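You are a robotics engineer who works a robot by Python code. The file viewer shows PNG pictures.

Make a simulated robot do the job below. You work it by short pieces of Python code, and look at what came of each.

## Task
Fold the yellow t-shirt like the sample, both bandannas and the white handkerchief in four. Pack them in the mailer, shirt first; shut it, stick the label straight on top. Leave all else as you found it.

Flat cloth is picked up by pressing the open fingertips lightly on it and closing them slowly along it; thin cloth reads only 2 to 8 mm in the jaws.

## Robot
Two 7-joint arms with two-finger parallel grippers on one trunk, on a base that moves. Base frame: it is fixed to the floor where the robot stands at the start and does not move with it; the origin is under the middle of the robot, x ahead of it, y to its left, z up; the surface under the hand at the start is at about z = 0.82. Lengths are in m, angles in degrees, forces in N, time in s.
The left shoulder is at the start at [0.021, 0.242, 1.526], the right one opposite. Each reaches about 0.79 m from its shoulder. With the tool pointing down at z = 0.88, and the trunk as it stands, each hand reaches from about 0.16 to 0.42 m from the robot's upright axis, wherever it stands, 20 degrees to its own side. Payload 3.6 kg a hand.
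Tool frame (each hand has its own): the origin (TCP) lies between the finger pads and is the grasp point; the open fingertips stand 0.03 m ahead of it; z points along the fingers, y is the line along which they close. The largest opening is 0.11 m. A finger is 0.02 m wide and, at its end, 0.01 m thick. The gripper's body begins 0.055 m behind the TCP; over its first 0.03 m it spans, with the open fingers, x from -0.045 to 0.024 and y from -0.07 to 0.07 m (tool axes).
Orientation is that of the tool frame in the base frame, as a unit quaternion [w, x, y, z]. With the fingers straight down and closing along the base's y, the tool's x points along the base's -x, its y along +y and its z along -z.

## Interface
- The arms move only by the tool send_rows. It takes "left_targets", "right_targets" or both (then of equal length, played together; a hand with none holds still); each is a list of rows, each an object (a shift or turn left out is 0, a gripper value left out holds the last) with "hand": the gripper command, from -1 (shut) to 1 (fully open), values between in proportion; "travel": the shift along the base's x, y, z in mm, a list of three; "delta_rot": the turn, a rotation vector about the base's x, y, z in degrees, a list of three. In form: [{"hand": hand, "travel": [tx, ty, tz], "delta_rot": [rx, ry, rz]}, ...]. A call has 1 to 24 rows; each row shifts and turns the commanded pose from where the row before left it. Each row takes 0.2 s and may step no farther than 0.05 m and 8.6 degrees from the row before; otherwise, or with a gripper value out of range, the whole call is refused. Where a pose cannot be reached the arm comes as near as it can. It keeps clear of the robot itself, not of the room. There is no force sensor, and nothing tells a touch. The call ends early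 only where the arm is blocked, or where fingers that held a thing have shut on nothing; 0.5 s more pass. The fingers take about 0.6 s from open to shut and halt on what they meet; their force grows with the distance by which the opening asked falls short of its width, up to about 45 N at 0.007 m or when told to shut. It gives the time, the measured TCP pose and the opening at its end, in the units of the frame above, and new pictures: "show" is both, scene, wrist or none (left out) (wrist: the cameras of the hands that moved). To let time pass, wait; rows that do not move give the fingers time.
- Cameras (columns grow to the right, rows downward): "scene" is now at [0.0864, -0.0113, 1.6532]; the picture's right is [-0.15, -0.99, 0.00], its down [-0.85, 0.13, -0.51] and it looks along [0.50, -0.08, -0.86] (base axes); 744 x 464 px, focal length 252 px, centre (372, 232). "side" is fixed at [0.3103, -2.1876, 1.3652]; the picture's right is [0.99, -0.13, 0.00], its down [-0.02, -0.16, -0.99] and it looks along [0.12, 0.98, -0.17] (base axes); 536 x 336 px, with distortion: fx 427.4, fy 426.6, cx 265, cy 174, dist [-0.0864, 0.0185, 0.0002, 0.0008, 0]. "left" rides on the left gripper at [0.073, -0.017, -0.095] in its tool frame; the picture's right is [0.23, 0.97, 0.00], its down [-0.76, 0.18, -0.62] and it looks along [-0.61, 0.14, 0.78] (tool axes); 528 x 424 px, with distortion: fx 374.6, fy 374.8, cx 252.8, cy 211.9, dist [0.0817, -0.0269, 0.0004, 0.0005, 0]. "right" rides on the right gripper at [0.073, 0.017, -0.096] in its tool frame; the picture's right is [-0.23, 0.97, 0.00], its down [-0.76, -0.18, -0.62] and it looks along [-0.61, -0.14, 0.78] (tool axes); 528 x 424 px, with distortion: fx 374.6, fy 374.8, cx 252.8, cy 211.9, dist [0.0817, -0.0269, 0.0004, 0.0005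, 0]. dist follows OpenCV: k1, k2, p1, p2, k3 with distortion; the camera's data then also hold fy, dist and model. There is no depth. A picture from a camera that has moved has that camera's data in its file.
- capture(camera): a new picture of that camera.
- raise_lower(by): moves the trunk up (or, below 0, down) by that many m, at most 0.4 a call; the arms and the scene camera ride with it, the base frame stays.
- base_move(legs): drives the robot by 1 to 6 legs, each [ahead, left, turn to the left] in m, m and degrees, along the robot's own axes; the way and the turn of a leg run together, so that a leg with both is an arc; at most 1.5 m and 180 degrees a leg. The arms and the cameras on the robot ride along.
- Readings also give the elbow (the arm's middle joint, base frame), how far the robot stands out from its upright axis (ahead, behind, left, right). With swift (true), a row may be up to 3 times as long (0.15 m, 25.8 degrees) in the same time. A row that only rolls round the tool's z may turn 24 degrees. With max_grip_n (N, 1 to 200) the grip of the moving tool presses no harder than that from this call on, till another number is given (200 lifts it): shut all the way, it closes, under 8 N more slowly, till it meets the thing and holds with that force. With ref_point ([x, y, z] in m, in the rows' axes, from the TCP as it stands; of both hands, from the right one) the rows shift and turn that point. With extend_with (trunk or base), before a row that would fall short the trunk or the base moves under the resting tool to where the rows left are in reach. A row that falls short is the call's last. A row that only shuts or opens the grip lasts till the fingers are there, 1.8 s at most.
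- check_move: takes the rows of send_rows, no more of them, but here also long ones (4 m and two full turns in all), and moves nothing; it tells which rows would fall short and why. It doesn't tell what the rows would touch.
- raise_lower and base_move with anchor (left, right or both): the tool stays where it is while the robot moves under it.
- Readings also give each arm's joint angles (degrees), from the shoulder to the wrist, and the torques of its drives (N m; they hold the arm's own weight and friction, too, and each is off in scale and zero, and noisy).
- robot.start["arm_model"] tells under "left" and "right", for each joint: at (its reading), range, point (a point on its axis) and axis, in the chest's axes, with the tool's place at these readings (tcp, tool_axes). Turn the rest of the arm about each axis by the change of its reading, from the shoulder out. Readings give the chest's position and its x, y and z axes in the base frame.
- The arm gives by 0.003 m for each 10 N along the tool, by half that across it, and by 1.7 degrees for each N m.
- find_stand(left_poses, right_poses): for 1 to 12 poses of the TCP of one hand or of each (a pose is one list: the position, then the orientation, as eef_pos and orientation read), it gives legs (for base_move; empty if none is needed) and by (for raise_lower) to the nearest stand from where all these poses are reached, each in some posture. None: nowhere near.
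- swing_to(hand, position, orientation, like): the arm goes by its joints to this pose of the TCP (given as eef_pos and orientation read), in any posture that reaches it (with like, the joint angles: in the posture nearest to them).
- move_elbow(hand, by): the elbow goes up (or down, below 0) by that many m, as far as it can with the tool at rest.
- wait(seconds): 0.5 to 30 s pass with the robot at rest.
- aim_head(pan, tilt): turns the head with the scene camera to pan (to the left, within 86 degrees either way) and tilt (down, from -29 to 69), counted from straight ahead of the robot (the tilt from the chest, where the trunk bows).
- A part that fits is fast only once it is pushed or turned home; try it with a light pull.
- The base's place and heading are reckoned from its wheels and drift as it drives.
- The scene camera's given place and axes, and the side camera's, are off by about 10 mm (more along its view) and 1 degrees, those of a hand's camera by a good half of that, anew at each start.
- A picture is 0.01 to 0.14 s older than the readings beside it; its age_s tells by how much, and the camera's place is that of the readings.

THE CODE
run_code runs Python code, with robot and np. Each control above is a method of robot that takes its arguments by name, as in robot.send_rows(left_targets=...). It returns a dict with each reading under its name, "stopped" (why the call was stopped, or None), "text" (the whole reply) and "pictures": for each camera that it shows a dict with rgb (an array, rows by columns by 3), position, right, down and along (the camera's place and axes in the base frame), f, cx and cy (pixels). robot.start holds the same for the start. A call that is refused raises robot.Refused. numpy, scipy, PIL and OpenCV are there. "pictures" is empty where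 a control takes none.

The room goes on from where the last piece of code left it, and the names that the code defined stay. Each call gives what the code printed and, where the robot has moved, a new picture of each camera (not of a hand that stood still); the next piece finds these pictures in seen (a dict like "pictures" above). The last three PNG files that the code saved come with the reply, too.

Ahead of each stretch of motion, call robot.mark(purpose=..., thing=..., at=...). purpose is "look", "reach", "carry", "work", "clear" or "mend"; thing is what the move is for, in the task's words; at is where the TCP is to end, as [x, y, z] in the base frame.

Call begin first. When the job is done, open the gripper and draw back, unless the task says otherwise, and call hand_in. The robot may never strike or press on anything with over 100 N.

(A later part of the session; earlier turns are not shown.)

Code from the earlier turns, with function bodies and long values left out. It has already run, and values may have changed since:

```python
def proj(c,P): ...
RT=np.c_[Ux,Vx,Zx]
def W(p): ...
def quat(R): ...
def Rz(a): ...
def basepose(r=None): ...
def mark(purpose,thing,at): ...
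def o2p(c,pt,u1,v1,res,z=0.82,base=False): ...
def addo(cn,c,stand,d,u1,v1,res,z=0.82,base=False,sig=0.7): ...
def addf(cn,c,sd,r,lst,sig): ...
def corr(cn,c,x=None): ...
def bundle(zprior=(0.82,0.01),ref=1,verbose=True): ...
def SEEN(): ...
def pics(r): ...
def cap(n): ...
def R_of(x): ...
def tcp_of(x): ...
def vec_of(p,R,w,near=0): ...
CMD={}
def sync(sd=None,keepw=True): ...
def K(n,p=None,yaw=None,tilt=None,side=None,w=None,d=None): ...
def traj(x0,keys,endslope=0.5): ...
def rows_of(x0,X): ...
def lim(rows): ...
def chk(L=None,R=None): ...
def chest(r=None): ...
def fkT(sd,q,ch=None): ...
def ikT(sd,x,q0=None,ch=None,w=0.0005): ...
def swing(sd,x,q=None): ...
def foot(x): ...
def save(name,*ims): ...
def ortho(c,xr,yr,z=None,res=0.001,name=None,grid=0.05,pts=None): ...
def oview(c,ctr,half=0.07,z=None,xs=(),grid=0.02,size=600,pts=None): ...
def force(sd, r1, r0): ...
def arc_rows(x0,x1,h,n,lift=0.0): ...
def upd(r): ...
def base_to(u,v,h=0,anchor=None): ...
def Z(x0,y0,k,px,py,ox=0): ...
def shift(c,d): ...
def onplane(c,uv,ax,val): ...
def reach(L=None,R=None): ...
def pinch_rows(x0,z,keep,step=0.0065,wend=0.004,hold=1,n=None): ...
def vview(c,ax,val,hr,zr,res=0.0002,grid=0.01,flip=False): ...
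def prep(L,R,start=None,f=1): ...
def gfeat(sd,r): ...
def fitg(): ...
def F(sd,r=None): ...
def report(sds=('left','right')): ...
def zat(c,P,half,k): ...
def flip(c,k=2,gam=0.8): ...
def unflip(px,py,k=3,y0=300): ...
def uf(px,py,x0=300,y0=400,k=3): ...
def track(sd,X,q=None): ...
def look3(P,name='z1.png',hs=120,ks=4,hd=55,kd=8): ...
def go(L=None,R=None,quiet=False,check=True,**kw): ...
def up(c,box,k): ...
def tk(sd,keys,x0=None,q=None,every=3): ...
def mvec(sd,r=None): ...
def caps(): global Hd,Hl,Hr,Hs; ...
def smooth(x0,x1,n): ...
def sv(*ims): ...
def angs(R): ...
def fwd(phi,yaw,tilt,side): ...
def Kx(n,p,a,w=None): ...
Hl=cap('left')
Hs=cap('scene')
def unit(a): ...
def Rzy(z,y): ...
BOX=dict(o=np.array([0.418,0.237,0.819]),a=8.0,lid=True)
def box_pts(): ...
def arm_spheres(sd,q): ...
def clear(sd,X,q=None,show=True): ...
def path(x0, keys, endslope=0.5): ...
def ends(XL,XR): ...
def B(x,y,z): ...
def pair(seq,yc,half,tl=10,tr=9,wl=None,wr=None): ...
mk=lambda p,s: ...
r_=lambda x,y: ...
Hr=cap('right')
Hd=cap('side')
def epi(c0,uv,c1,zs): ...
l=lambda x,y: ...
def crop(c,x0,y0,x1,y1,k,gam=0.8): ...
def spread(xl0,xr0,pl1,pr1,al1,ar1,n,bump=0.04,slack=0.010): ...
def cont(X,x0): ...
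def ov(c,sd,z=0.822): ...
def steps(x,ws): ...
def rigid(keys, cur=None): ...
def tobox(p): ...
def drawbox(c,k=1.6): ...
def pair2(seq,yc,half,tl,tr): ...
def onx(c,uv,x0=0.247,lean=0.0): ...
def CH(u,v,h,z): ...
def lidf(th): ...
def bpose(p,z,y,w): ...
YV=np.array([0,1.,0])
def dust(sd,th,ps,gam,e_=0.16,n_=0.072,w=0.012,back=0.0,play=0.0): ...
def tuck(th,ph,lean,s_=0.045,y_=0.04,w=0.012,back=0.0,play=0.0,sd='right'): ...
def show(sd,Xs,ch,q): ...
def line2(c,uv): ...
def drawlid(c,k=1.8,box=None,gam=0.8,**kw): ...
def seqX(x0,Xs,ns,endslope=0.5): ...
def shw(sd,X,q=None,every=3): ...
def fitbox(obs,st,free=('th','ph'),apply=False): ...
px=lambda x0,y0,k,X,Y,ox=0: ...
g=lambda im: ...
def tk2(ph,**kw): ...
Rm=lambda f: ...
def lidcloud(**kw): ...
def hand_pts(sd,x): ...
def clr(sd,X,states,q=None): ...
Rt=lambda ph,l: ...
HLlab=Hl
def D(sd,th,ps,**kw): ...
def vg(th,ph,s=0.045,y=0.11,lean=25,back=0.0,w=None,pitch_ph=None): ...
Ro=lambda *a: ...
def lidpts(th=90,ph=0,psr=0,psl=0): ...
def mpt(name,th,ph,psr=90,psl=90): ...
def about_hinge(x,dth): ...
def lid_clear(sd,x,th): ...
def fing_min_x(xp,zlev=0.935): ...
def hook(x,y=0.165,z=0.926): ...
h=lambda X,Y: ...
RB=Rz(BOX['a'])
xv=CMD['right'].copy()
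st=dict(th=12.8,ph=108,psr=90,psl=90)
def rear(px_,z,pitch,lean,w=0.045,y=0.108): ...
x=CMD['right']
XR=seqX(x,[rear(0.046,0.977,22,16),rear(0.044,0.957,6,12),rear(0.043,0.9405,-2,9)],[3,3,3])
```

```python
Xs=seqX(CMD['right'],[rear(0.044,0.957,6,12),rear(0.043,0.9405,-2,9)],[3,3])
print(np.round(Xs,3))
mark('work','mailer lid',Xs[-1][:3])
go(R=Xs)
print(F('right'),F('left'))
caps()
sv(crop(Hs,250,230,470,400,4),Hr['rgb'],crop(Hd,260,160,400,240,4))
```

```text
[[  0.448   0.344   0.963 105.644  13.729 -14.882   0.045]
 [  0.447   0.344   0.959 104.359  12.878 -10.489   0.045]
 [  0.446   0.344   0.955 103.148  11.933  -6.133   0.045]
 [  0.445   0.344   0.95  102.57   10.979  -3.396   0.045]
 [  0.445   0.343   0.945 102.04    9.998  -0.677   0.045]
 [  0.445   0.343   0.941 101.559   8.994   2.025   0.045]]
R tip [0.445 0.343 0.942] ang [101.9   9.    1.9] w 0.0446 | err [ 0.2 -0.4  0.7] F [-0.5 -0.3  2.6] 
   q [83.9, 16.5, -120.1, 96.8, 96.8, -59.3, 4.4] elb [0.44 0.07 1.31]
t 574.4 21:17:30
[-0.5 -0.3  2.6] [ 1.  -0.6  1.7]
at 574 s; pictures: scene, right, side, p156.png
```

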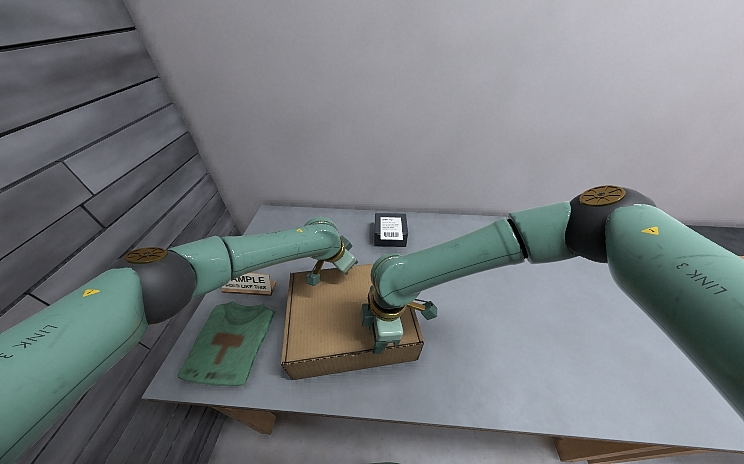

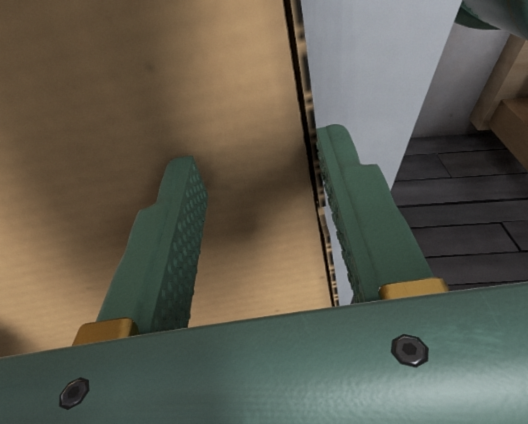

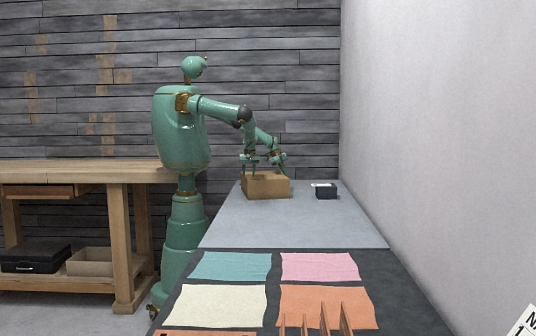

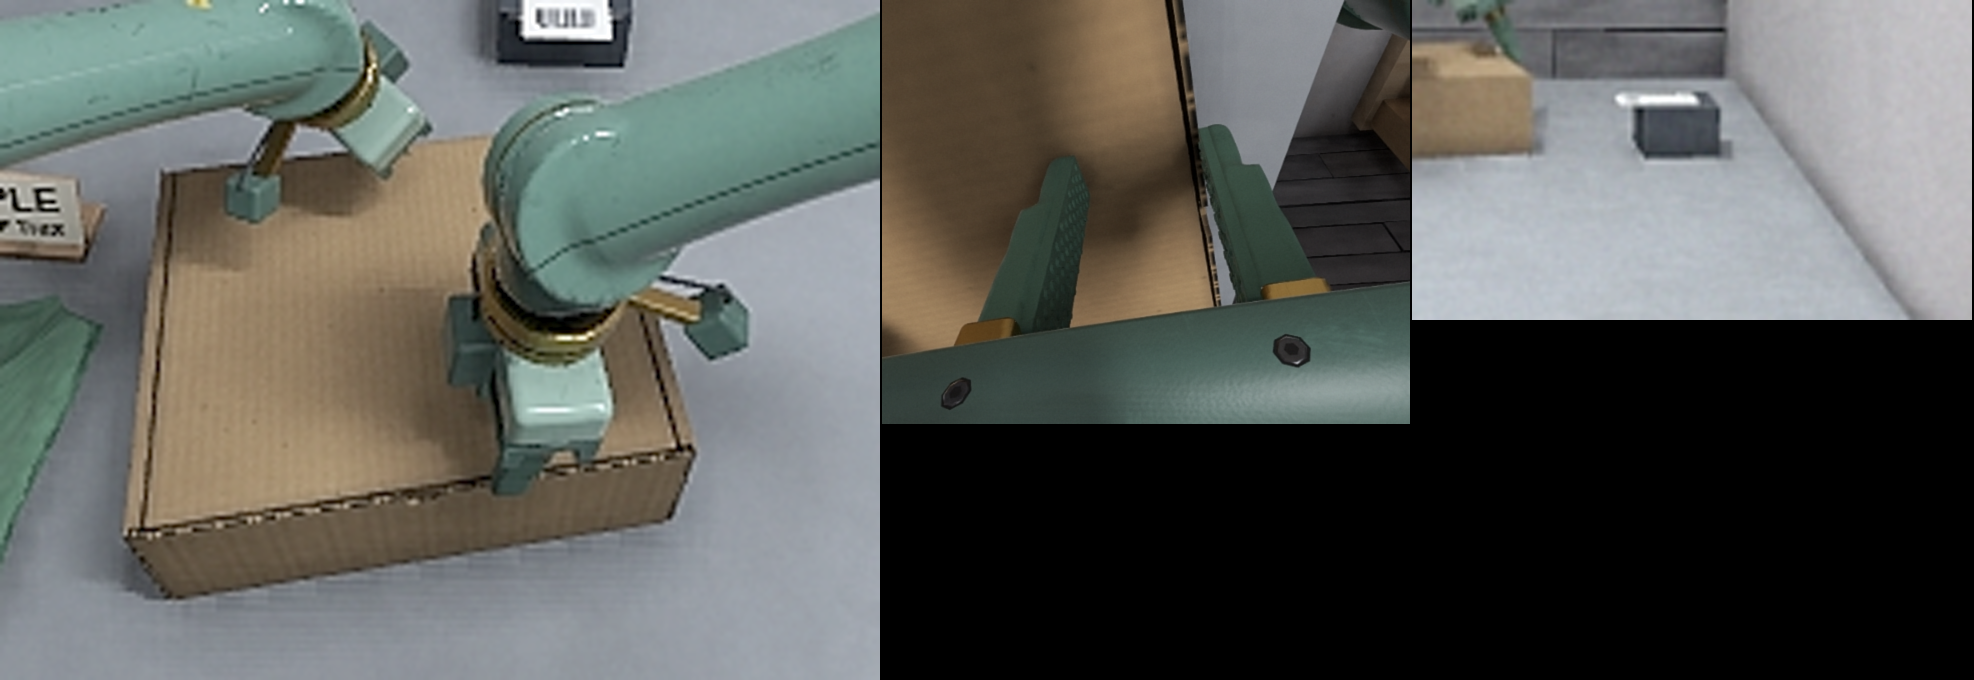

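```python
Xs=seqX(CMD['right'],[rear(0.043,0.9355,-2,9)],[2])
go(R=Xs)
print(F('right'),F('left'))
caps()
sv(crop(Hs,250,230,470,400,4),Hr['rgb'],crop(Hd,230,150,340,220,5))
```

```text
R tip [0.445 0.343 0.937] ang [101.8   9.1   1.6] w 0.0450 | err [ 0.2 -0.3  1.1] F [1.  0.3 3.5] 
   q [83.2, 16.4, -120.2, 96.3, 95.9, -58.9, 4.4] elb [0.44 0.07 1.31]
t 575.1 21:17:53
[1.  0.3 3.5] [0.7 0.  2. ]
at 575 s; pictures: scene, right, side, p157.png
```

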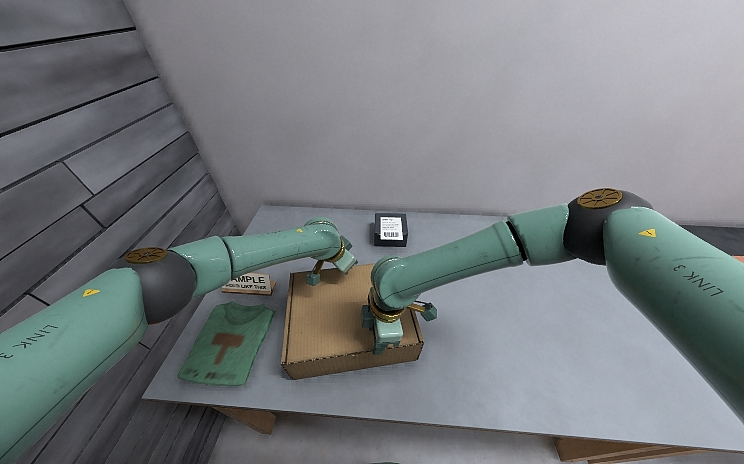

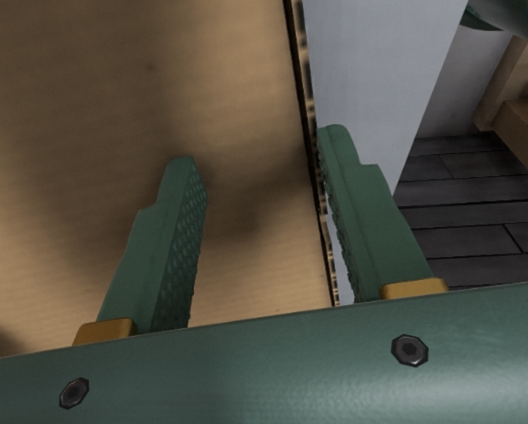

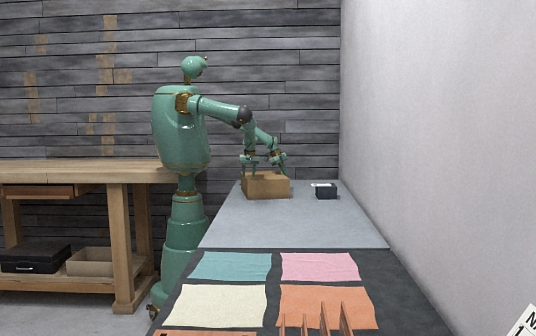

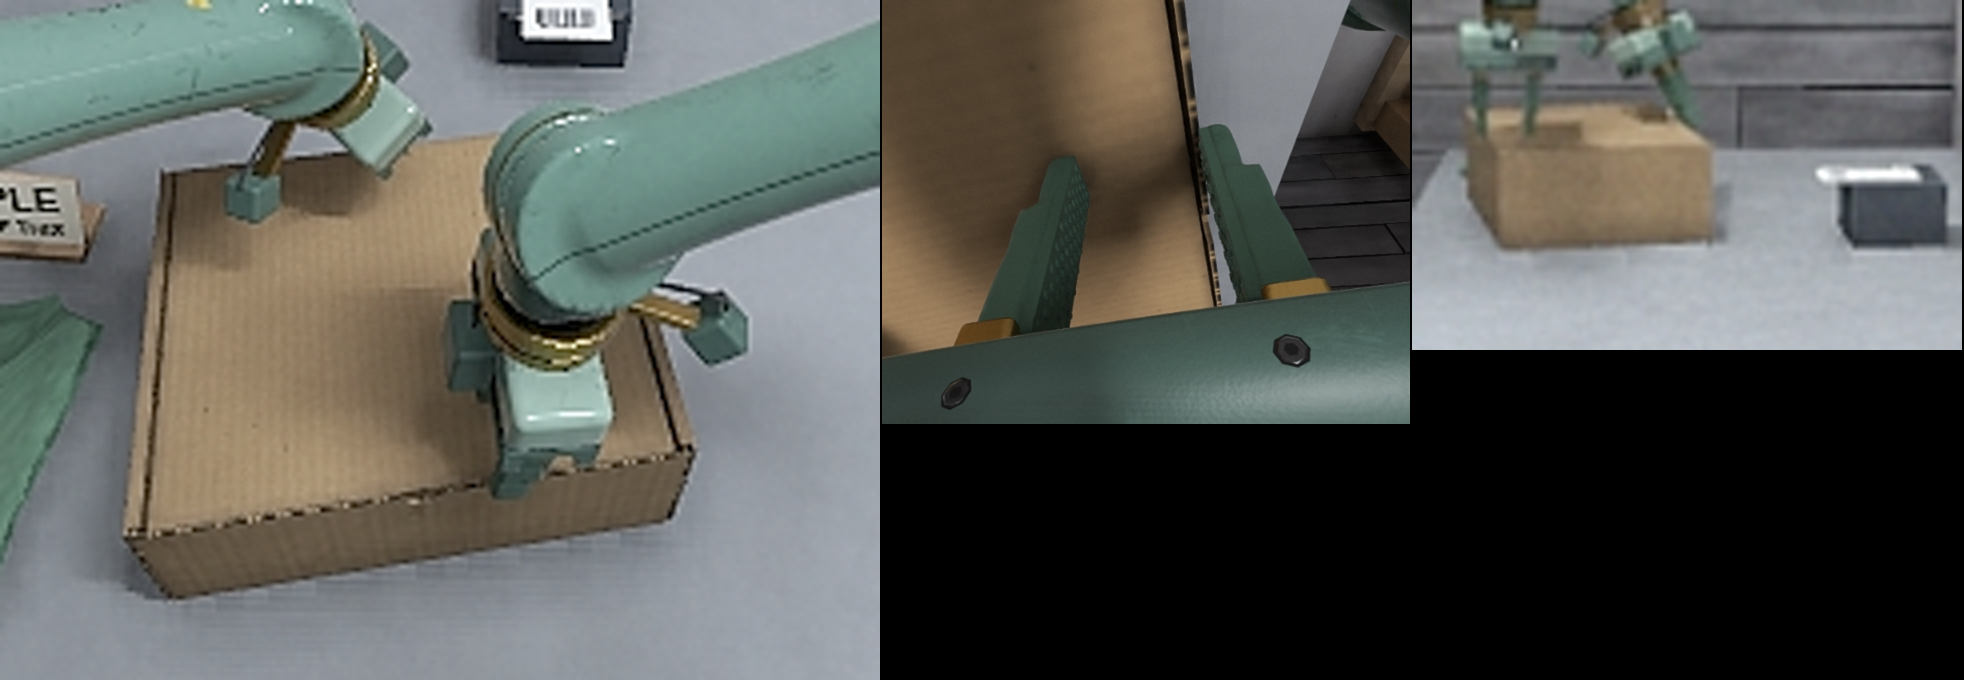

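```python
sv(crop(Hs,365,205,417,255,14),crop(Hd,300,172,345,207,14),HLlab['rgb'])
```

```text
at 575 s; pictures: p158.png
```

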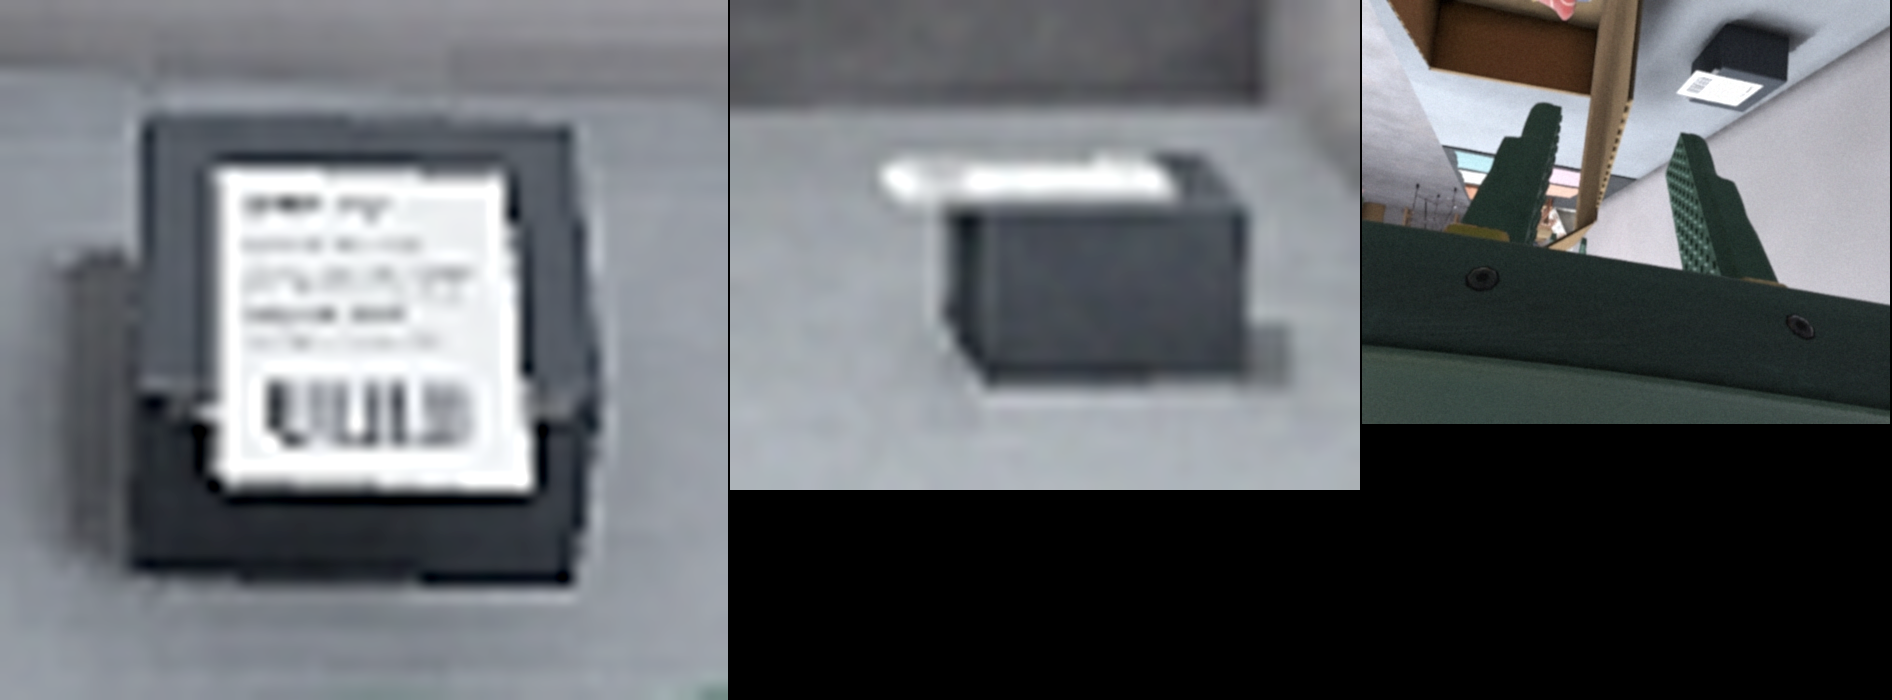

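```python
sv(crop(HLlab,305,10,445,120,10),crop(Hl,150,170,240,260,6))
```

```text
at 575 s; pictures: p159.png
```

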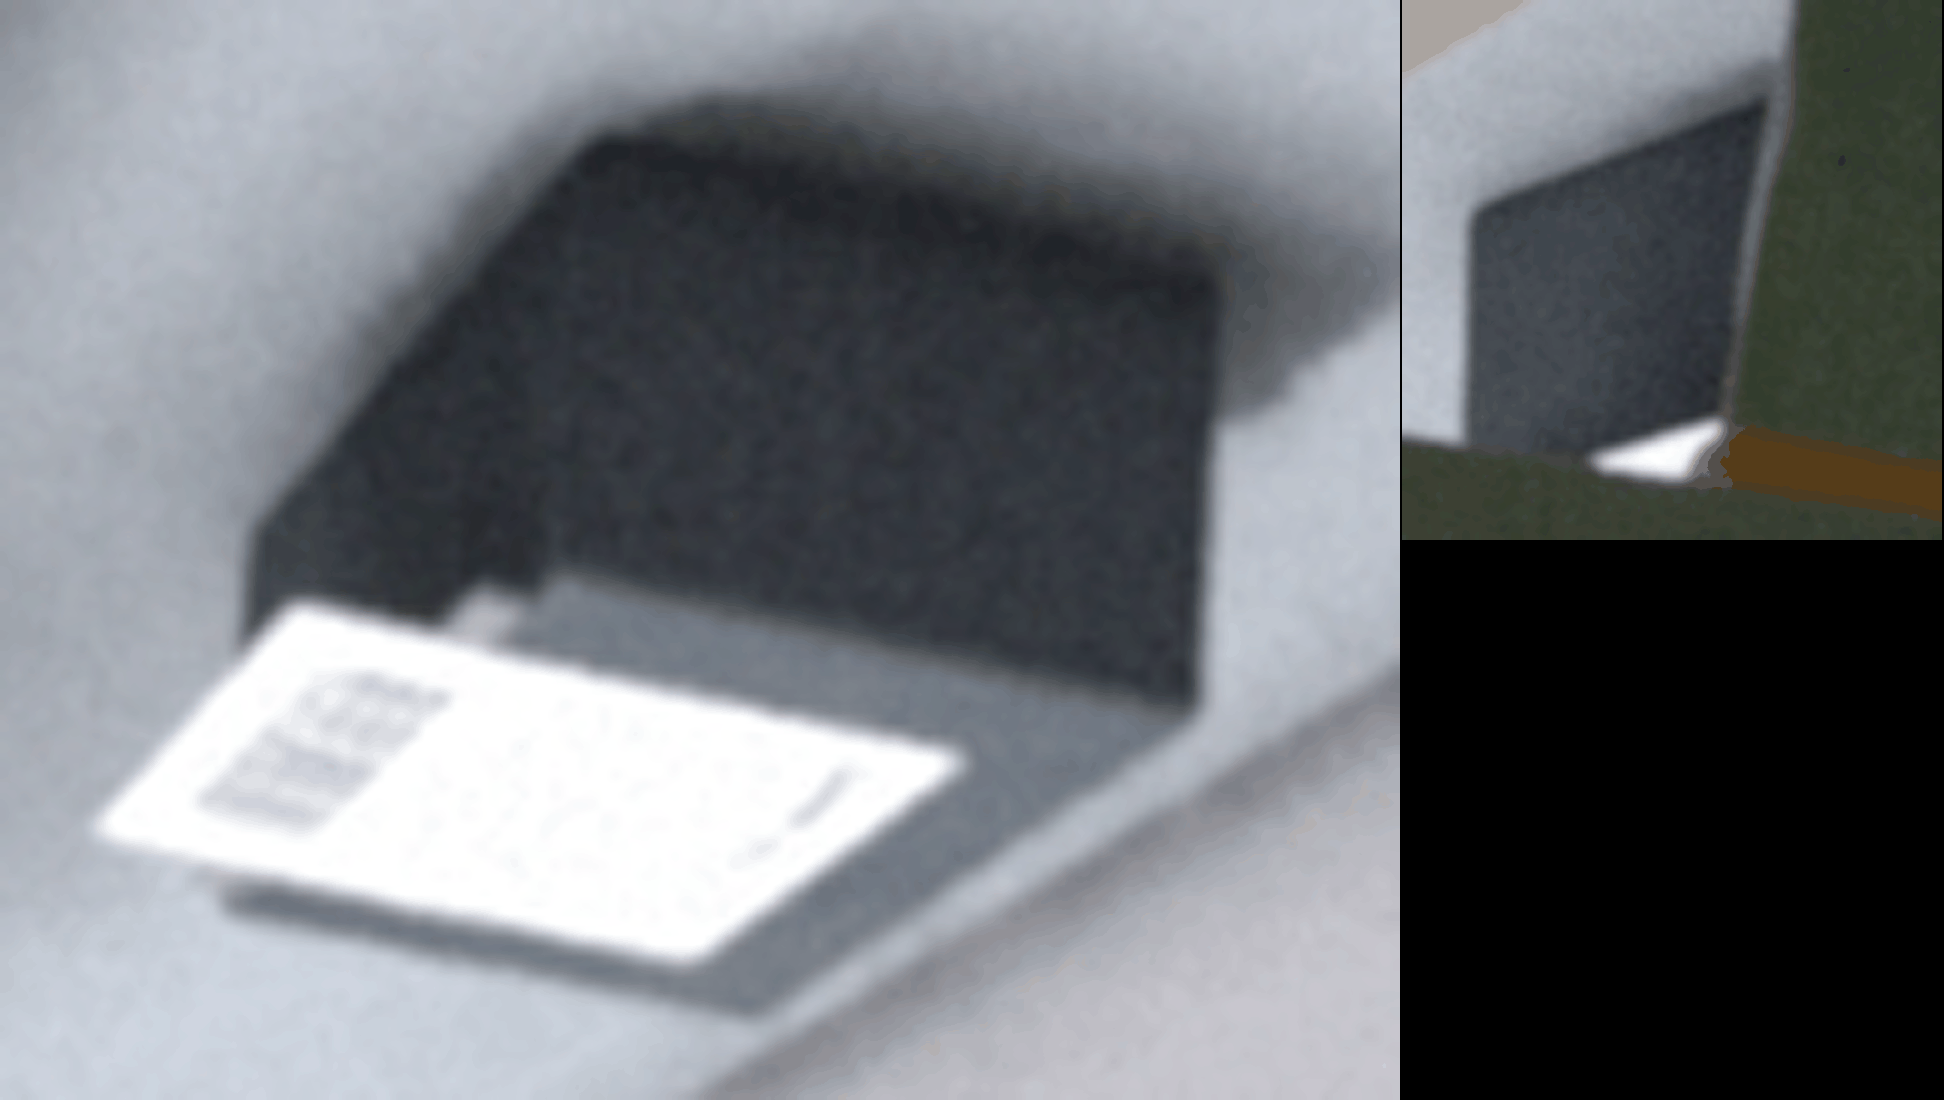

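```python
from scipy.optimize import least_squares
def dpts(p):
    u,v,a,L,Wd,H,l0,l1,w0,w1,dz=p
    Rm=Rz(a); o=np.array([u,v,0])
    f=lambda x,y,z:o+Rm@np.array([x,y,z])
    zt=0.819+H
    return dict(bFL=f(0,Wd/2,.819),bBL=f(L,Wd/2,.819),bFR=f(0,-Wd/2,.819),bBR=f(L,-Wd/2,.819),tFL=f(0,Wd/2,zt),tBL=f(L,Wd/2,zt),tFR=f(0,-Wd/2,zt),tBR=f(L,-Wd/2,zt),
      lFL=f(l0,w1,zt+dz),lBL=f(l1,w1,zt+dz),lFR=f(l0,w0,zt+dz),lBR=f(l1,w0,zt+dz))
p_=lambda X,Y:px(305,10,10,X,Y)
o1=[(HLlab,n,p_(*q)) for n,q in dict(bFL=(595,138),bBL=(1220,268),bFR=(250,535),tFL=(555,575),tBL=(1200,718),tBR=(760,1018),tFR=(220,905),lFL=(294,603),lBL=(965,757),lBR=(695,965),lFR=(97,828)).items()]
p_=lambda X,Y:px(365,205,14,X,Y)
o2=[(Hs,n,p_(*q)) for n,q in dict(bFL=(130,575),bFR=(578,587),tBL=(143,116),tBR=(574,123),tFL=(135,395),tFR=(600,408),lBL=(213,168),lBR=(503,174),lFL=(218,488),lFR=(535,493)).items()]
p_=lambda X,Y:px(300,172,14,X,Y,730)
o3=[(Hd,n,p_(*q)) for n,q in dict(bFR=(985,390),bBR=(1247,380),tBR=(1247,207),tBL=(1205,155),bFL=(945,320)).items()]
def fitd(obs,p0,free):
    p0=np.array(p0,float)
    def res(z):
        p=p0.copy();p[free]=z;P=dpts(p)
        return np.concatenate([proj(c,P[n])[0]-np.array(uv) for c,n,uv in obs])
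    r=least_squares(res,p0[free],x_scale=[1 if i==2 else .01 for i in free]);p=p0.copy();p[free]=r.x
    print(np.round(p,4),'rms',np.sqrt(np.mean(r.fun**2)).round(2));return p
print(Rz(10))
p0=[.85,.32,0,.11,.11,.065,-.025,.085,-.037,.037,0.001]
pA=fitd(o1,p0,list(range(10)))
pB=fitd(o2,pA,list(range(10)))
pB=fitd(o2,pA,[0,1,2])
pC=fitd(o3,pB,[0,2]);print(HLlab['position'],Hs['position'])
```

```text
[[ 0.985 -0.174  0.   ]
 [ 0.174  0.985  0.   ]
 [ 0.     0.     1.   ]]
[ 0.836  0.306  2.829  0.106  0.116  0.071 -0.032  0.082 -0.039  0.037  0.001] rms 0.49
[ 0.847  0.305  2.366  0.112  0.119  0.068 -0.033  0.089 -0.04   0.039  0.001] rms 0.12
[ 0.846  0.306  2.383  0.106  0.116  0.071 -0.032  0.082 -0.039  0.037  0.001] rms 0.48
[ 0.839  0.306  2.83   0.106  0.116  0.071 -0.032  0.082 -0.039  0.037  0.001] rms 0.21
[0.566 0.826 1.205] [0.201 0.335 1.518]
at 575 s; pictures: none, as the robot has not moved
```

```python
def lp(tip,yaw,pitch,w,sg=-1,roll=0):
    a,p=np.radians(yaw),np.radians(pitch)
    z=np.array([np.cos(a)*np.cos(p),np.sin(a)*np.cos(p),-np.sin(p)]); up=np.array([np.cos(a)*np.sin(p),np.sin(a)*np.sin(p),np.cos(p)])
    y=sg*up; R_=np.c_[np.cross(y,z),y,z]@Rz(roll)
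    return np.r_[tip,angs(R_),w]
print(lp([.8,.3,.89],30,8,.03),lp([.8,.3,.89],30,8,.03,1))
PULL=np.array([-0.045,-0.005,0])
res=[]
for sg in(-1,1):
 for (u,v,h,z) in [(0.12,0.0,30,1.186),(0.12,0.05,25,1.186),(0.12,0.05,35,1.21),(0.12,0.1,20,1.186),(0.12,0.1,30,1.24),(0.12,0.15,30,1.26),(0.12,0.2,35,1.30)]:
    ch=CH(u,v,h,z); print('--',sg,u,v,h,z)
    q=np.array([60,25,-80,50,60*(-sg),-50,0.])
    for nm,x in [('pick',lp([0.83,0.31,0.889],30,8,.03,sg)),('place',lp(B(0.06,0.15,0.95)+PULL,40,12,0,sg))]:
        best=None
        for q0 in([60,25,-80,50,90,-50,0],[60,25,-60,60,150,-50,90],[60,25,-60,60,150,-50,-90],[40,40,-60,90,-60,50,0],[40,30,-40,90,0,50,90],[40,30,-40,90,0,50,-90]):
            q,e,er=ikT('right',x,q0,ch=ch,w=0.002)
            sc=e+er+0.002*np.abs(q[4:]).sum()
            if best is None or sc<best[0]: best=(sc,q,e,er)
        _,q,e,er=best; pts=fkT('right',q,ch)[2]
        print(nm,np.round(q),round(e,1),round(er,1),'elb',pts[3].round(2),'wr',pts[5].round(2),'wr-chest',(ch[1].T@(pts[5]-ch[0])).round(2))
```

```text
[  0.8    0.3    0.89 120.     0.   -82.     0.03] [  0.8    0.3    0.89 -60.     0.    82.     0.03]
-- -1 0.12 0.0 30 1.186
pick [ 50.  -2. -37.  51. -49. -34.   1.] 0.0 0.0 elb [ 0.48 -0.04  0.96] wr [0.64 0.2  0.92] wr-chest [ 0.53 -0.09 -0.19]
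place [ 24. -18. -68.  91. -35. -83.  -6.] 0.0 0.0 elb [ 0.32 -0.02  0.91] wr [0.26 0.25 1.  ] wr-chest [ 0.22  0.14 -0.16]
-- -1 0.12 0.05 25 1.186
pick [ 46.  -1. -35.  57. -45. -30.  -8.] 0.0 0.0 elb [ 0.47 -0.03  0.95] wr [0.64 0.2  0.92] wr-chest [ 0.52 -0.08 -0.19]
place [ 20. -14. -71. 100. -34. -83. -10.] 0.0 0.0 elb [ 0.31 -0.02  0.89] wr [0.26 0.25 1.  ] wr-chest [ 0.19  0.12 -0.16]
-- -1 0.12 0.05 35 1.21
pick [ 41.  13. -39.  64. -42. -38.   4.] 0.0 0.0 elb [ 0.5  -0.05  0.96] wr [0.64 0.2  0.92] wr-chest [ 0.5  -0.18 -0.23]
place [ 15.  -8. -64. 103. -39. -82.  -8.] 0.0 0.0 elb [ 0.31 -0.02  0.91] wr [0.26 0.25 1.  ] wr-chest [ 0.22  0.08 -0.19]
-- -1 0.12 0.1 20 1.186
pick [ 45.   2. -41.  62. -39. -29. -10.] 0.0 0.0 elb [ 0.46 -0.02  0.95] wr [0.64 0.2  0.92] wr-chest [ 0.5  -0.08 -0.19]
place [ 18.  -8. -75. 109. -32. -82. -13.] 0.0 0.0 elb [ 0.3  -0.02  0.88] wr [0.26 0.25 1.  ] wr-chest [ 0.16  0.09 -0.17]
-- -1 0.12 0.1 30 1.24
pick [ 38.  10. -36.  58. -57. -28.   9.] 0.0 0.0 elb [ 0.47 -0.02  0.99] wr [0.64 0.2  0.92] wr-chest [ 0.5  -0.17 -0.27]
place [ 11.  -2. -66. 105. -41. -76.  -7.] 0.0 0.0 elb [ 0.3  -0.03  0.93] wr [0.26 0.25 1.  ] wr-chest [ 0.19  0.06 -0.22]
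-- -1 0.12 0.15 30 1.26
pick [ 33.  16. -36.  62. -61. -26.  16.] 0.0 0.0 elb [ 0.46 -0.01  1.  ] wr [0.64 0.2  0.92] wr-chest [ 0.48 -0.22 -0.3 ]
place [  4.   5. -65. 112. -45. -72.  -6.] 0.0 0.0 elb [ 0.29 -0.03  0.94] wr [0.26 0.25 1.  ] wr-chest [ 0.17  0.01 -0.25]
-- -1 0.12 0.2 35 1.3
pick [ 27.  27. -40.  63. -70. -31.  39.] 0.0 0.0 elb [ 0.47 -0.    1.04] wr [0.64 0.2  0.92] wr-chest [ 0.43 -0.3  -0.35]
place [ -6.  15. -60. 114. -54. -69.   4.] 0.0 0.0 elb [ 0.3  -0.04  0.99] wr [0.26 0.25 1.  ] wr-chest [ 0.14 -0.04 -0.29]
-- 1 0.12 0.0 30 1.186
pick [ 47.  -7. -23.  51. 109.  27. -21.] 0.0 0.0 elb [ 0.46 -0.02  0.96] wr [0.64 0.2  0.92] wr-chest [ 0.53 -0.09 -0.19]
place [ 16. -22. -62.  91.  95.  73. -55.] 0.0 0.0 elb [ 0.28 -0.03  0.91] wr [0.26 0.25 1.  ] wr-chest [ 0.22  0.14 -0.16]
-- 1 0.12 0.05 25 1.186
pick [ 49.   3. -46.  57. 121.  35. -17.] 0.0 0.0 elb [ 0.49 -0.04  0.96] wr [0.64 0.2  0.92] wr-chest [ 0.52 -0.08 -0.19]
place [  2. -22. -59. 100.  96.  60. -61.] 0.0 0.0 elb [ 0.21 -0.02  0.9 ] wr [0.26 0.25 1.  ] wr-chest [ 0.19  0.12 -0.16]
-- 1 0.12 0.05 35 1.21
pick [ 48.  19. -57.  64. 122.  46.  -6.] 0.0 0.0 elb [ 0.53 -0.06  0.99] wr [0.64 0.2  0.92] wr-chest [ 0.5  -0.18 -0.23]
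place [ -3. -20. -50. 102.  91.  56. -56.] 0.0 0.0 elb [ 0.21 -0.03  0.92] wr [0.26 0.25 1.  ] wr-chest [ 0.22  0.08 -0.19]
-- 1 0.12 0.1 20 1.186
pick [ 37. -18.  -2.  62. -15. -12.  96.] 0.0 0.0 elb [0.4  0.05 0.94] wr [0.64 0.2  0.92] wr-chest [ 0.5  -0.08 -0.19]
place [ -1. -15. -63. 109. 101.  60. -65.] 0.0 0.0 elb [ 0.2  -0.01  0.89] wr [0.26 0.25 1.  ] wr-chest [ 0.16  0.09 -0.17]
-- 1 0.12 0.1 30 1.24
pick [ 43.  15. -51.  58. 113.  36.   2.] 0.0 0.0 elb [ 0.49 -0.03  1.  ] wr [0.64 0.2  0.92] wr-chest [ 0.5  -0.17 -0.27]
place [-11. -16. -48. 105.  94.  45. -53.] 0.0 0.0 elb [ 0.18 -0.02  0.95] wr [0.26 0.25 1.  ] wr-chest [ 0.19  0.06 -0.22]
-- 1 0.12 0.15 30 1.26
pick [ 39.  21. -51.  62. 110.  35.   9.] 0.0 0.0 elb [ 0.49 -0.02  1.02] wr [0.64 0.2  0.92] wr-chest [ 0.48 -0.22 -0.3 ]
place [-19. -11. -44. 111.  96.  38. -50.] 0.0 0.0 elb [ 0.15 -0.02  0.97] wr [0.26 0.25 1.  ] wr-chest [ 0.17  0.01 -0.25]
-- 1 0.12 0.2 35 1.3
pick [ 24.  23. -31.  63.  90.  25.  23.] 0.0 0.0 elb [0.46 0.01 1.03] wr [0.64 0.2  0.92] wr-chest [ 0.43 -0.3  -0.35]
place [-20.   3. -44. 114.  87.  46. -33.] 0.0 0.0 elb [ 0.21 -0.03  1.  ] wr [0.26 0.25 1.  ] wr-chest [ 0.14 -0.04 -0.29]
at 575 s; pictures: none, as the robot has not moved
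```

```python
bl=tobox(CMD['left']); print(bl)
XR=traj(CMD['right'],[K(2,p=CMD['right'][:3]+[0,-0.002,0.03]),K(3,p=CMD['right'][:3]+[0.005,-0.04,0.085])])
XL=traj(CMD['left'],[K(2,p=CMD['left'][:3]),K(7,p=B(bl[0]-0.043,bl[1]-0.006,bl[2]))])
print(reach(XL,XR)[:200])
mark('carry','mailer',XL[-1][:3])
go(L=XL,R=XR)
caps()
sv(crop(Hs,250,230,470,410,4),Hr['rgb'],crop(Hd,225,150,335,220,5))
```

```text
[0.257 0.161 0.926]
every row is in reach
L tip [0.624 0.429 0.926] ang [-43.   22.9  11.3] w 0.0000 | err [-0.1 -0.3  0.5] F [2.2 0.  3.7] 
   q [70.4, 12.6, -103.7, 67.7, 69.8, -55.0, 39.5] elb [0.36 0.65 1.25]
R tip [0.45  0.305 1.021] ang [101.8   9.    1.7] w 0.0446 | err [ 0.2  1.4 -0.6] F [-0.1 -0.3  0.7] 
   q [95.1, 25.7, -119.2, 109.1, 104.6, -63.7, 4.2] elb [0.44 0.02 1.37]
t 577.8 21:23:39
at 578 s; pictures: scene, right, left, side, p160.png
```

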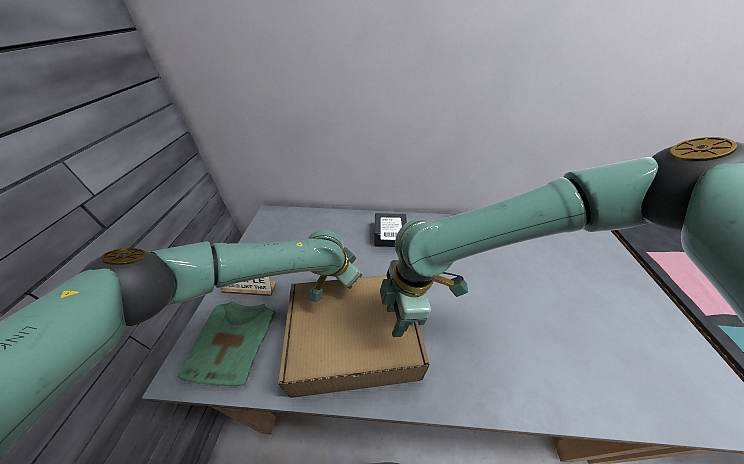

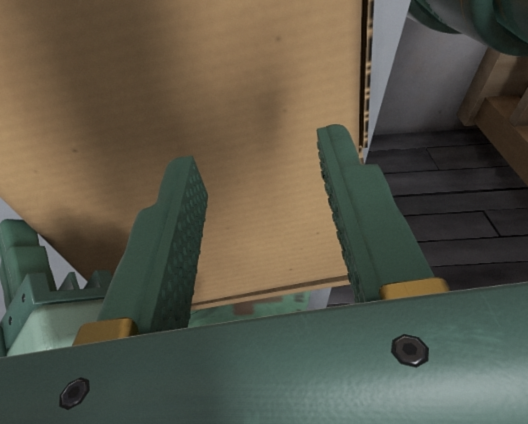

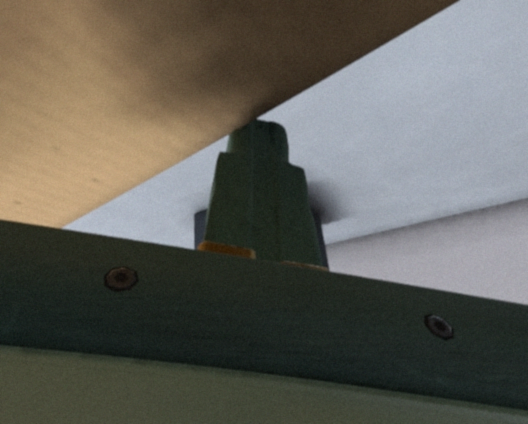

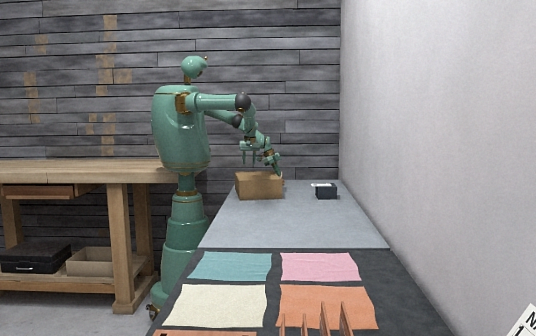

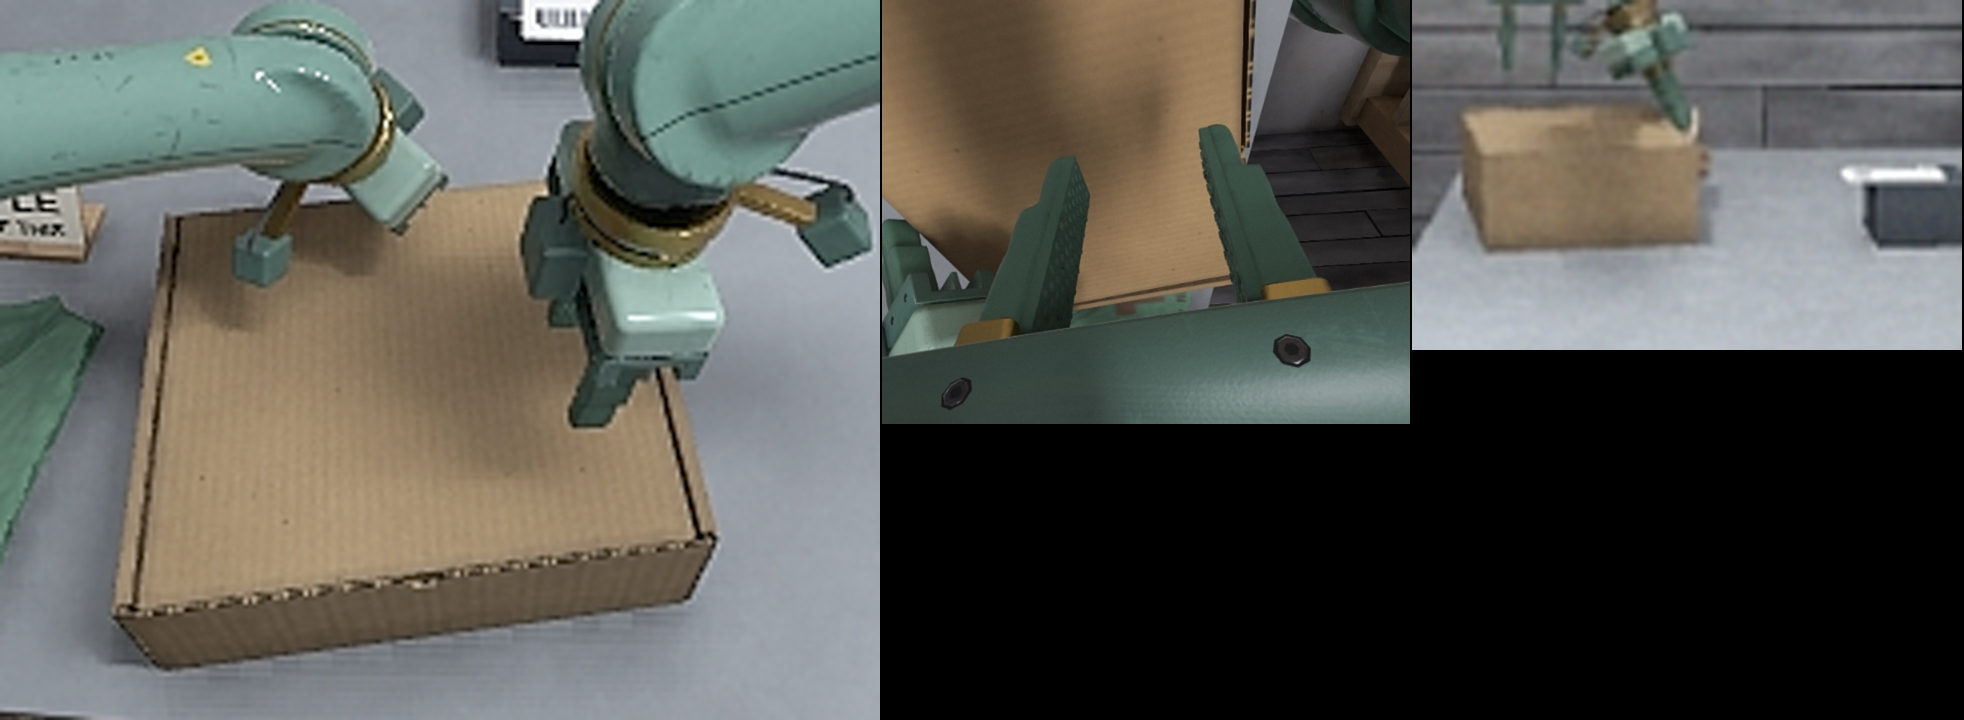

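```python
p_=lambda X,Y:px(250,230,4,X,Y)
fitbox([(Hs,'FL',p_(113,620),1),(Hs,'FR',p_(716,543),1),(Hs,'FLb',p_(162,670),1),(Hs,'FRb',p_(692,600),1),(Hs,'BL',p_(165,216),1)],dict(th=0,ph=90),apply=True)
RB=Rz(BOX['a']);A_=BOX['a'];print(BOX,B(0.125,0.157,0.93))
def pose7(x): return [float(a) for a in np.r_[W(tcp_of(x)),quat(RT@R_of(x))]]
for rel in(30,40,50):
    pk=lp([0.83,0.31,0.889],2.5+rel,8,.03); pl=lp(B(0.06,0.15,0.95),A_+rel,12,0); pl2=lp(B(0.02,0.12,0.96),A_+rel,12,0)
    r=robot.find_stand(right_poses=[pose7(pk),pose7(pl),pose7(pl2)])
    print(rel,r['text'][:300])
print(basepose())
```

```text
box [0.396 0.222] 10.53 {'th': np.float64(0.0), 'ph': np.float64(90.0)} res [ 0.3 -0.6  0.2 -0.8  0.2  1.  -1.2  0.8  0.3  0.1]
{'o': array([0.396, 0.222, 0.819]), 'a': np.float64(10.526236811769511), 'lid': True} [0.49  0.399 0.93 ]
30 legs: [[0.15, 0.15, 0.0], [0.0, 0.0, 15.0]]
by: -0.1
40 legs: [[0.15, 0.075, 0.0], [0.0, 0.0, 15.0]]
by: -0.1
50 legs: [[0.15, 0.075, 0.0], [0.0, 0.0, 15.0]]
by: -0.1
(np.float64(0.07285090380322237), np.float64(0.3314468220017408), np.float64(6.9))
at 578 s; pictures: scene, side
```

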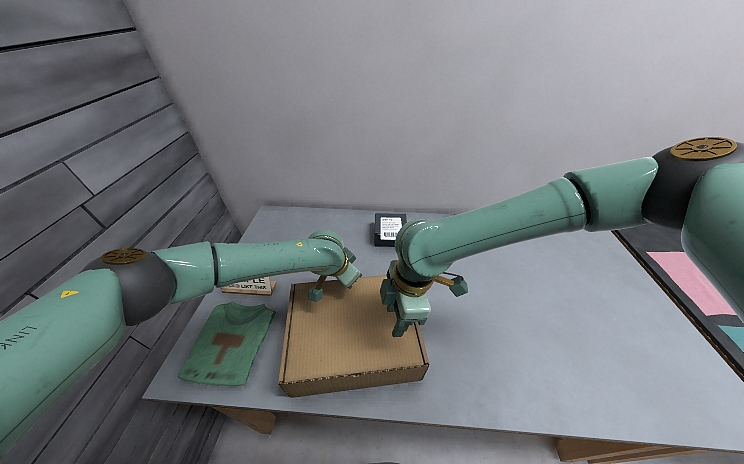

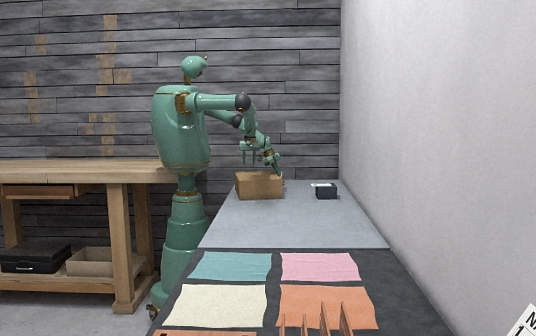

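```python
S1=(0.105,0.17,33); S0=basepose()
def rel(x,Sa,Sb,dz=0):
    # pose that at stand Sb rides to x at stand Sa
    d=Sb[2]-Sa[2]; p=Rz(d)@(np.array(x[:3])-[Sa[0],Sa[1],0])+[Sb[0],Sb[1],dz]
    return np.r_[p,x[3]+d,x[4:]]
pre=lp([0.765,0.265,0.975],33,20,0.03); pre0=rel(pre,S1,S0,0.10); print(pre,pre0)
XR=path(CMD['right'],[(6,[0.55,0.19,1.055],R_of(lp([0,0,0],6,58,0)),0.038),(7,pre0[:3],R_of(pre0),0.03)])
shw('right',XR,every=2)
l0=CMD['left']
XL=traj(l0,[K(2,p=l0[:3]+[0.008,0.003,0.028]),K(3,p=[0.615,0.48,1.03]),K(5,p=[0.57,0.59,1.11],yaw=-55,tilt=15,side=0)])
shw('left',XL,every=2)
print(reach(XL,XR)[:400])
ch=CH(*S1,1.27)
q=track('right',XR)[-1,:7]
q=show('right',[pre,lp([0.795,0.287,0.90],33,9,.03),lp([0.83,0.31,0.889],33,8,.03)],ch,q)
```

```text
[  0.765   0.265   0.975 123.      0.    -70.      0.03 ] [  0.707   0.126   1.075  96.9     0.    -70.      0.03 ]
r [0.086 0.034 1.031] [100.   6.  -9.] q [  98.   31. -122.  117.   89.  -65.   17.] err [0. 0.] elb [-0.01 -0.23  1.39] wr [0.05 0.01 1.25]
r [ 0.114 -0.017  1.044] [ 98.   3. -21.] q [ 100.   38. -124.  122.   75.  -70.   25.] err [0. 0.] elb [-0.03 -0.27  1.39] wr [ 0.04 -0.02  1.25]
r [ 0.146 -0.06   1.055] [ 96.   0. -32.] q [  99.   43. -125.  123.   61.  -74.   31.] err [0. 0.] elb [-0.05 -0.29  1.38] wr [ 0.03 -0.05  1.24]
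r [ 0.187 -0.091  1.062] [ 96.   0. -43.] q [  96.   48. -125.  120.   45.  -71.   31.] err [0. 0.] elb [-0.07 -0.31  1.37] wr [ 0.04 -0.08  1.22]
r [ 0.235 -0.12   1.069] [ 97.   0. -54.] q [  92.   50. -124.  113.   28.  -65.   34.] err [0. 0.] elb [-0.07 -0.31  1.35] wr [ 0.06 -0.11  1.2 ]
r [ 0.275 -0.143  1.073] [ 97.   0. -65.] q [  86.   49. -122.  105.   10.  -62.   41.] err [0. 0.] elb [-0.07 -0.31  1.33] wr [ 0.08 -0.13  1.17]
r [ 0.289 -0.151  1.075] [ 97.   0. -70.] q [  83.   49. -121.  101.    2.  -62.   46.] err [0. 0.] elb [-0.07 -0.31  1.32] wr [ 0.08 -0.14  1.15]
l [0.271 0.164 0.954] [-43.  23.  11.] q [  73.   14. -103.   70.   73.  -58.   39.] err [0. 0.] elb [0.04 0.43 1.27] wr [0.19 0.21 1.15]
l [0.266 0.193 1.005] [-43.  23.  11.] q [  79.   22. -102.   82.   77.  -63.   42.] err [0. 0.] elb [0.05 0.47 1.3 ] wr [0.18 0.23 1.2 ]
l [0.258 0.236 1.05 ] [-44.  22.  10.] q [  84.   31. -101.   91.   84.  -66.   38.] err [0. 0.] elb [0.04 0.52 1.33] wr [0.18 0.28 1.25]
l [0.247 0.29  1.086] [-50.  18.   5.] q [ 88.  40. -98.  93. 102. -72.  19.] err [0. 0.] elb [0.02 0.56 1.35] wr [0.2  0.34 1.29]
l [0.238 0.33  1.11 ] [-55.  15.  -0.] q [ 90.  44. -96.  90. 116. -81.   6.] err [0. 0.] elb [0.01 0.58 1.36] wr [0.21 0.38 1.32]
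every row is in reach
r [ 0.371 -0.025  0.975] [123.   0. -70.] q [  86.   51. -120.  105.    1.  -64.   46.] err 0.0 0.0 elb [ 0.12 -0.33  1.22] wr [ 0.18 -0.1   1.05]
r [ 0.404 -0.009  0.9  ] [123.   0. -81.] q [  71.   38. -119.   78.  -20.  -68.   68.] err 0.0 0.0 elb [ 0.12 -0.27  1.15] wr [ 0.2  -0.09  0.93]
r [0.443 0.007 0.889] [123.   0. -82.] q [  70.   30. -120.   62.  -23.  -61.   73.] err 0.0 0.0 elb [ 0.12 -0.23  1.13] wr [ 0.24 -0.08  0.92]
at 578 s; pictures: scene, side
```

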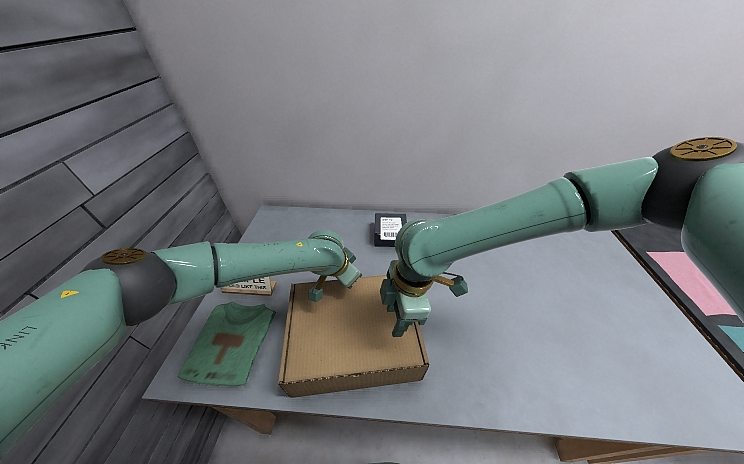

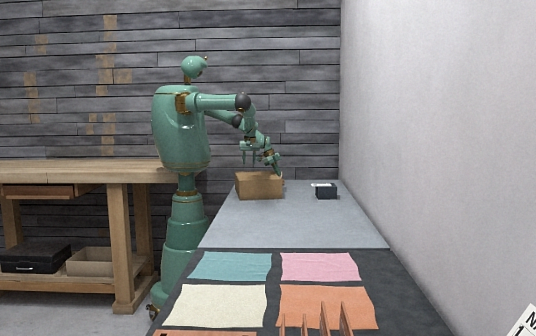

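```python
XR=path(CMD['right'],[(6,[0.595,0.205,1.04],R_of(lp([0,0,0],6,62,0)),0.038),(7,pre0[:3],R_of(pre0),0.03)])
shw('right',XR,every=3)
mark('reach','label',[0.81,0.30,0.893])
go(L=XL,R=XR)
caps()
```

```text
r [0.126 0.013 1.029] [ 99.   4. -13.] q [  98.   32. -122.  112.   87.  -65.   13.] err [0. 0.] elb [-0.01 -0.24  1.38] wr [ 0.08 -0.    1.24]
r [ 0.193 -0.053  1.04 ] [ 96.  -0. -28.] q [  97.   37. -123.  109.   69.  -66.   19.] err [0. 0.] elb [-0.03 -0.27  1.38] wr [ 0.09 -0.05  1.23]
r [ 0.242 -0.103  1.056] [ 96.   0. -46.] q [  92.   45. -122.  109.   41.  -63.   25.] err [0. 0.] elb [-0.06 -0.3   1.36] wr [ 0.08 -0.09  1.21]
r [ 0.28  -0.143  1.072] [ 97.   0. -64.] q [  84.   50. -118.  103.   11.  -61.   37.] err [0. 0.] elb [-0.08 -0.31  1.33] wr [ 0.08 -0.13  1.17]
r [ 0.289 -0.151  1.075] [ 97.   0. -70.] q [  80.   50. -117.  101.    1.  -61.   43.] err [0. 0.] elb [-0.08 -0.31  1.31] wr [ 0.08 -0.14  1.15]
L tip [0.569 0.59  1.11 ] ang [-55.   15.2  -0. ] w 0.0000 | err [-0.9 -0.1 -0.1] F [-0.1  0.1  1.2] 
   q [90.8, 43.8, -96.7, 90.2, 116.3, -80.2, 6.3] elb [0.3  0.8  1.36]
R tip [0.707 0.127 1.074] ang [ 97.1  -0.1 -70.2] w 0.0299 | err [-0.1  0.3 -1. ] F [1.1 0.5 0.4] 
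   q [80.7, 49.7, -117.2, 101.0, 1.2, -61.8, 43.6] elb [ 0.37 -0.1   1.31]
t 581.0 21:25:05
at 581 s; pictures: scene, right, left, side
```

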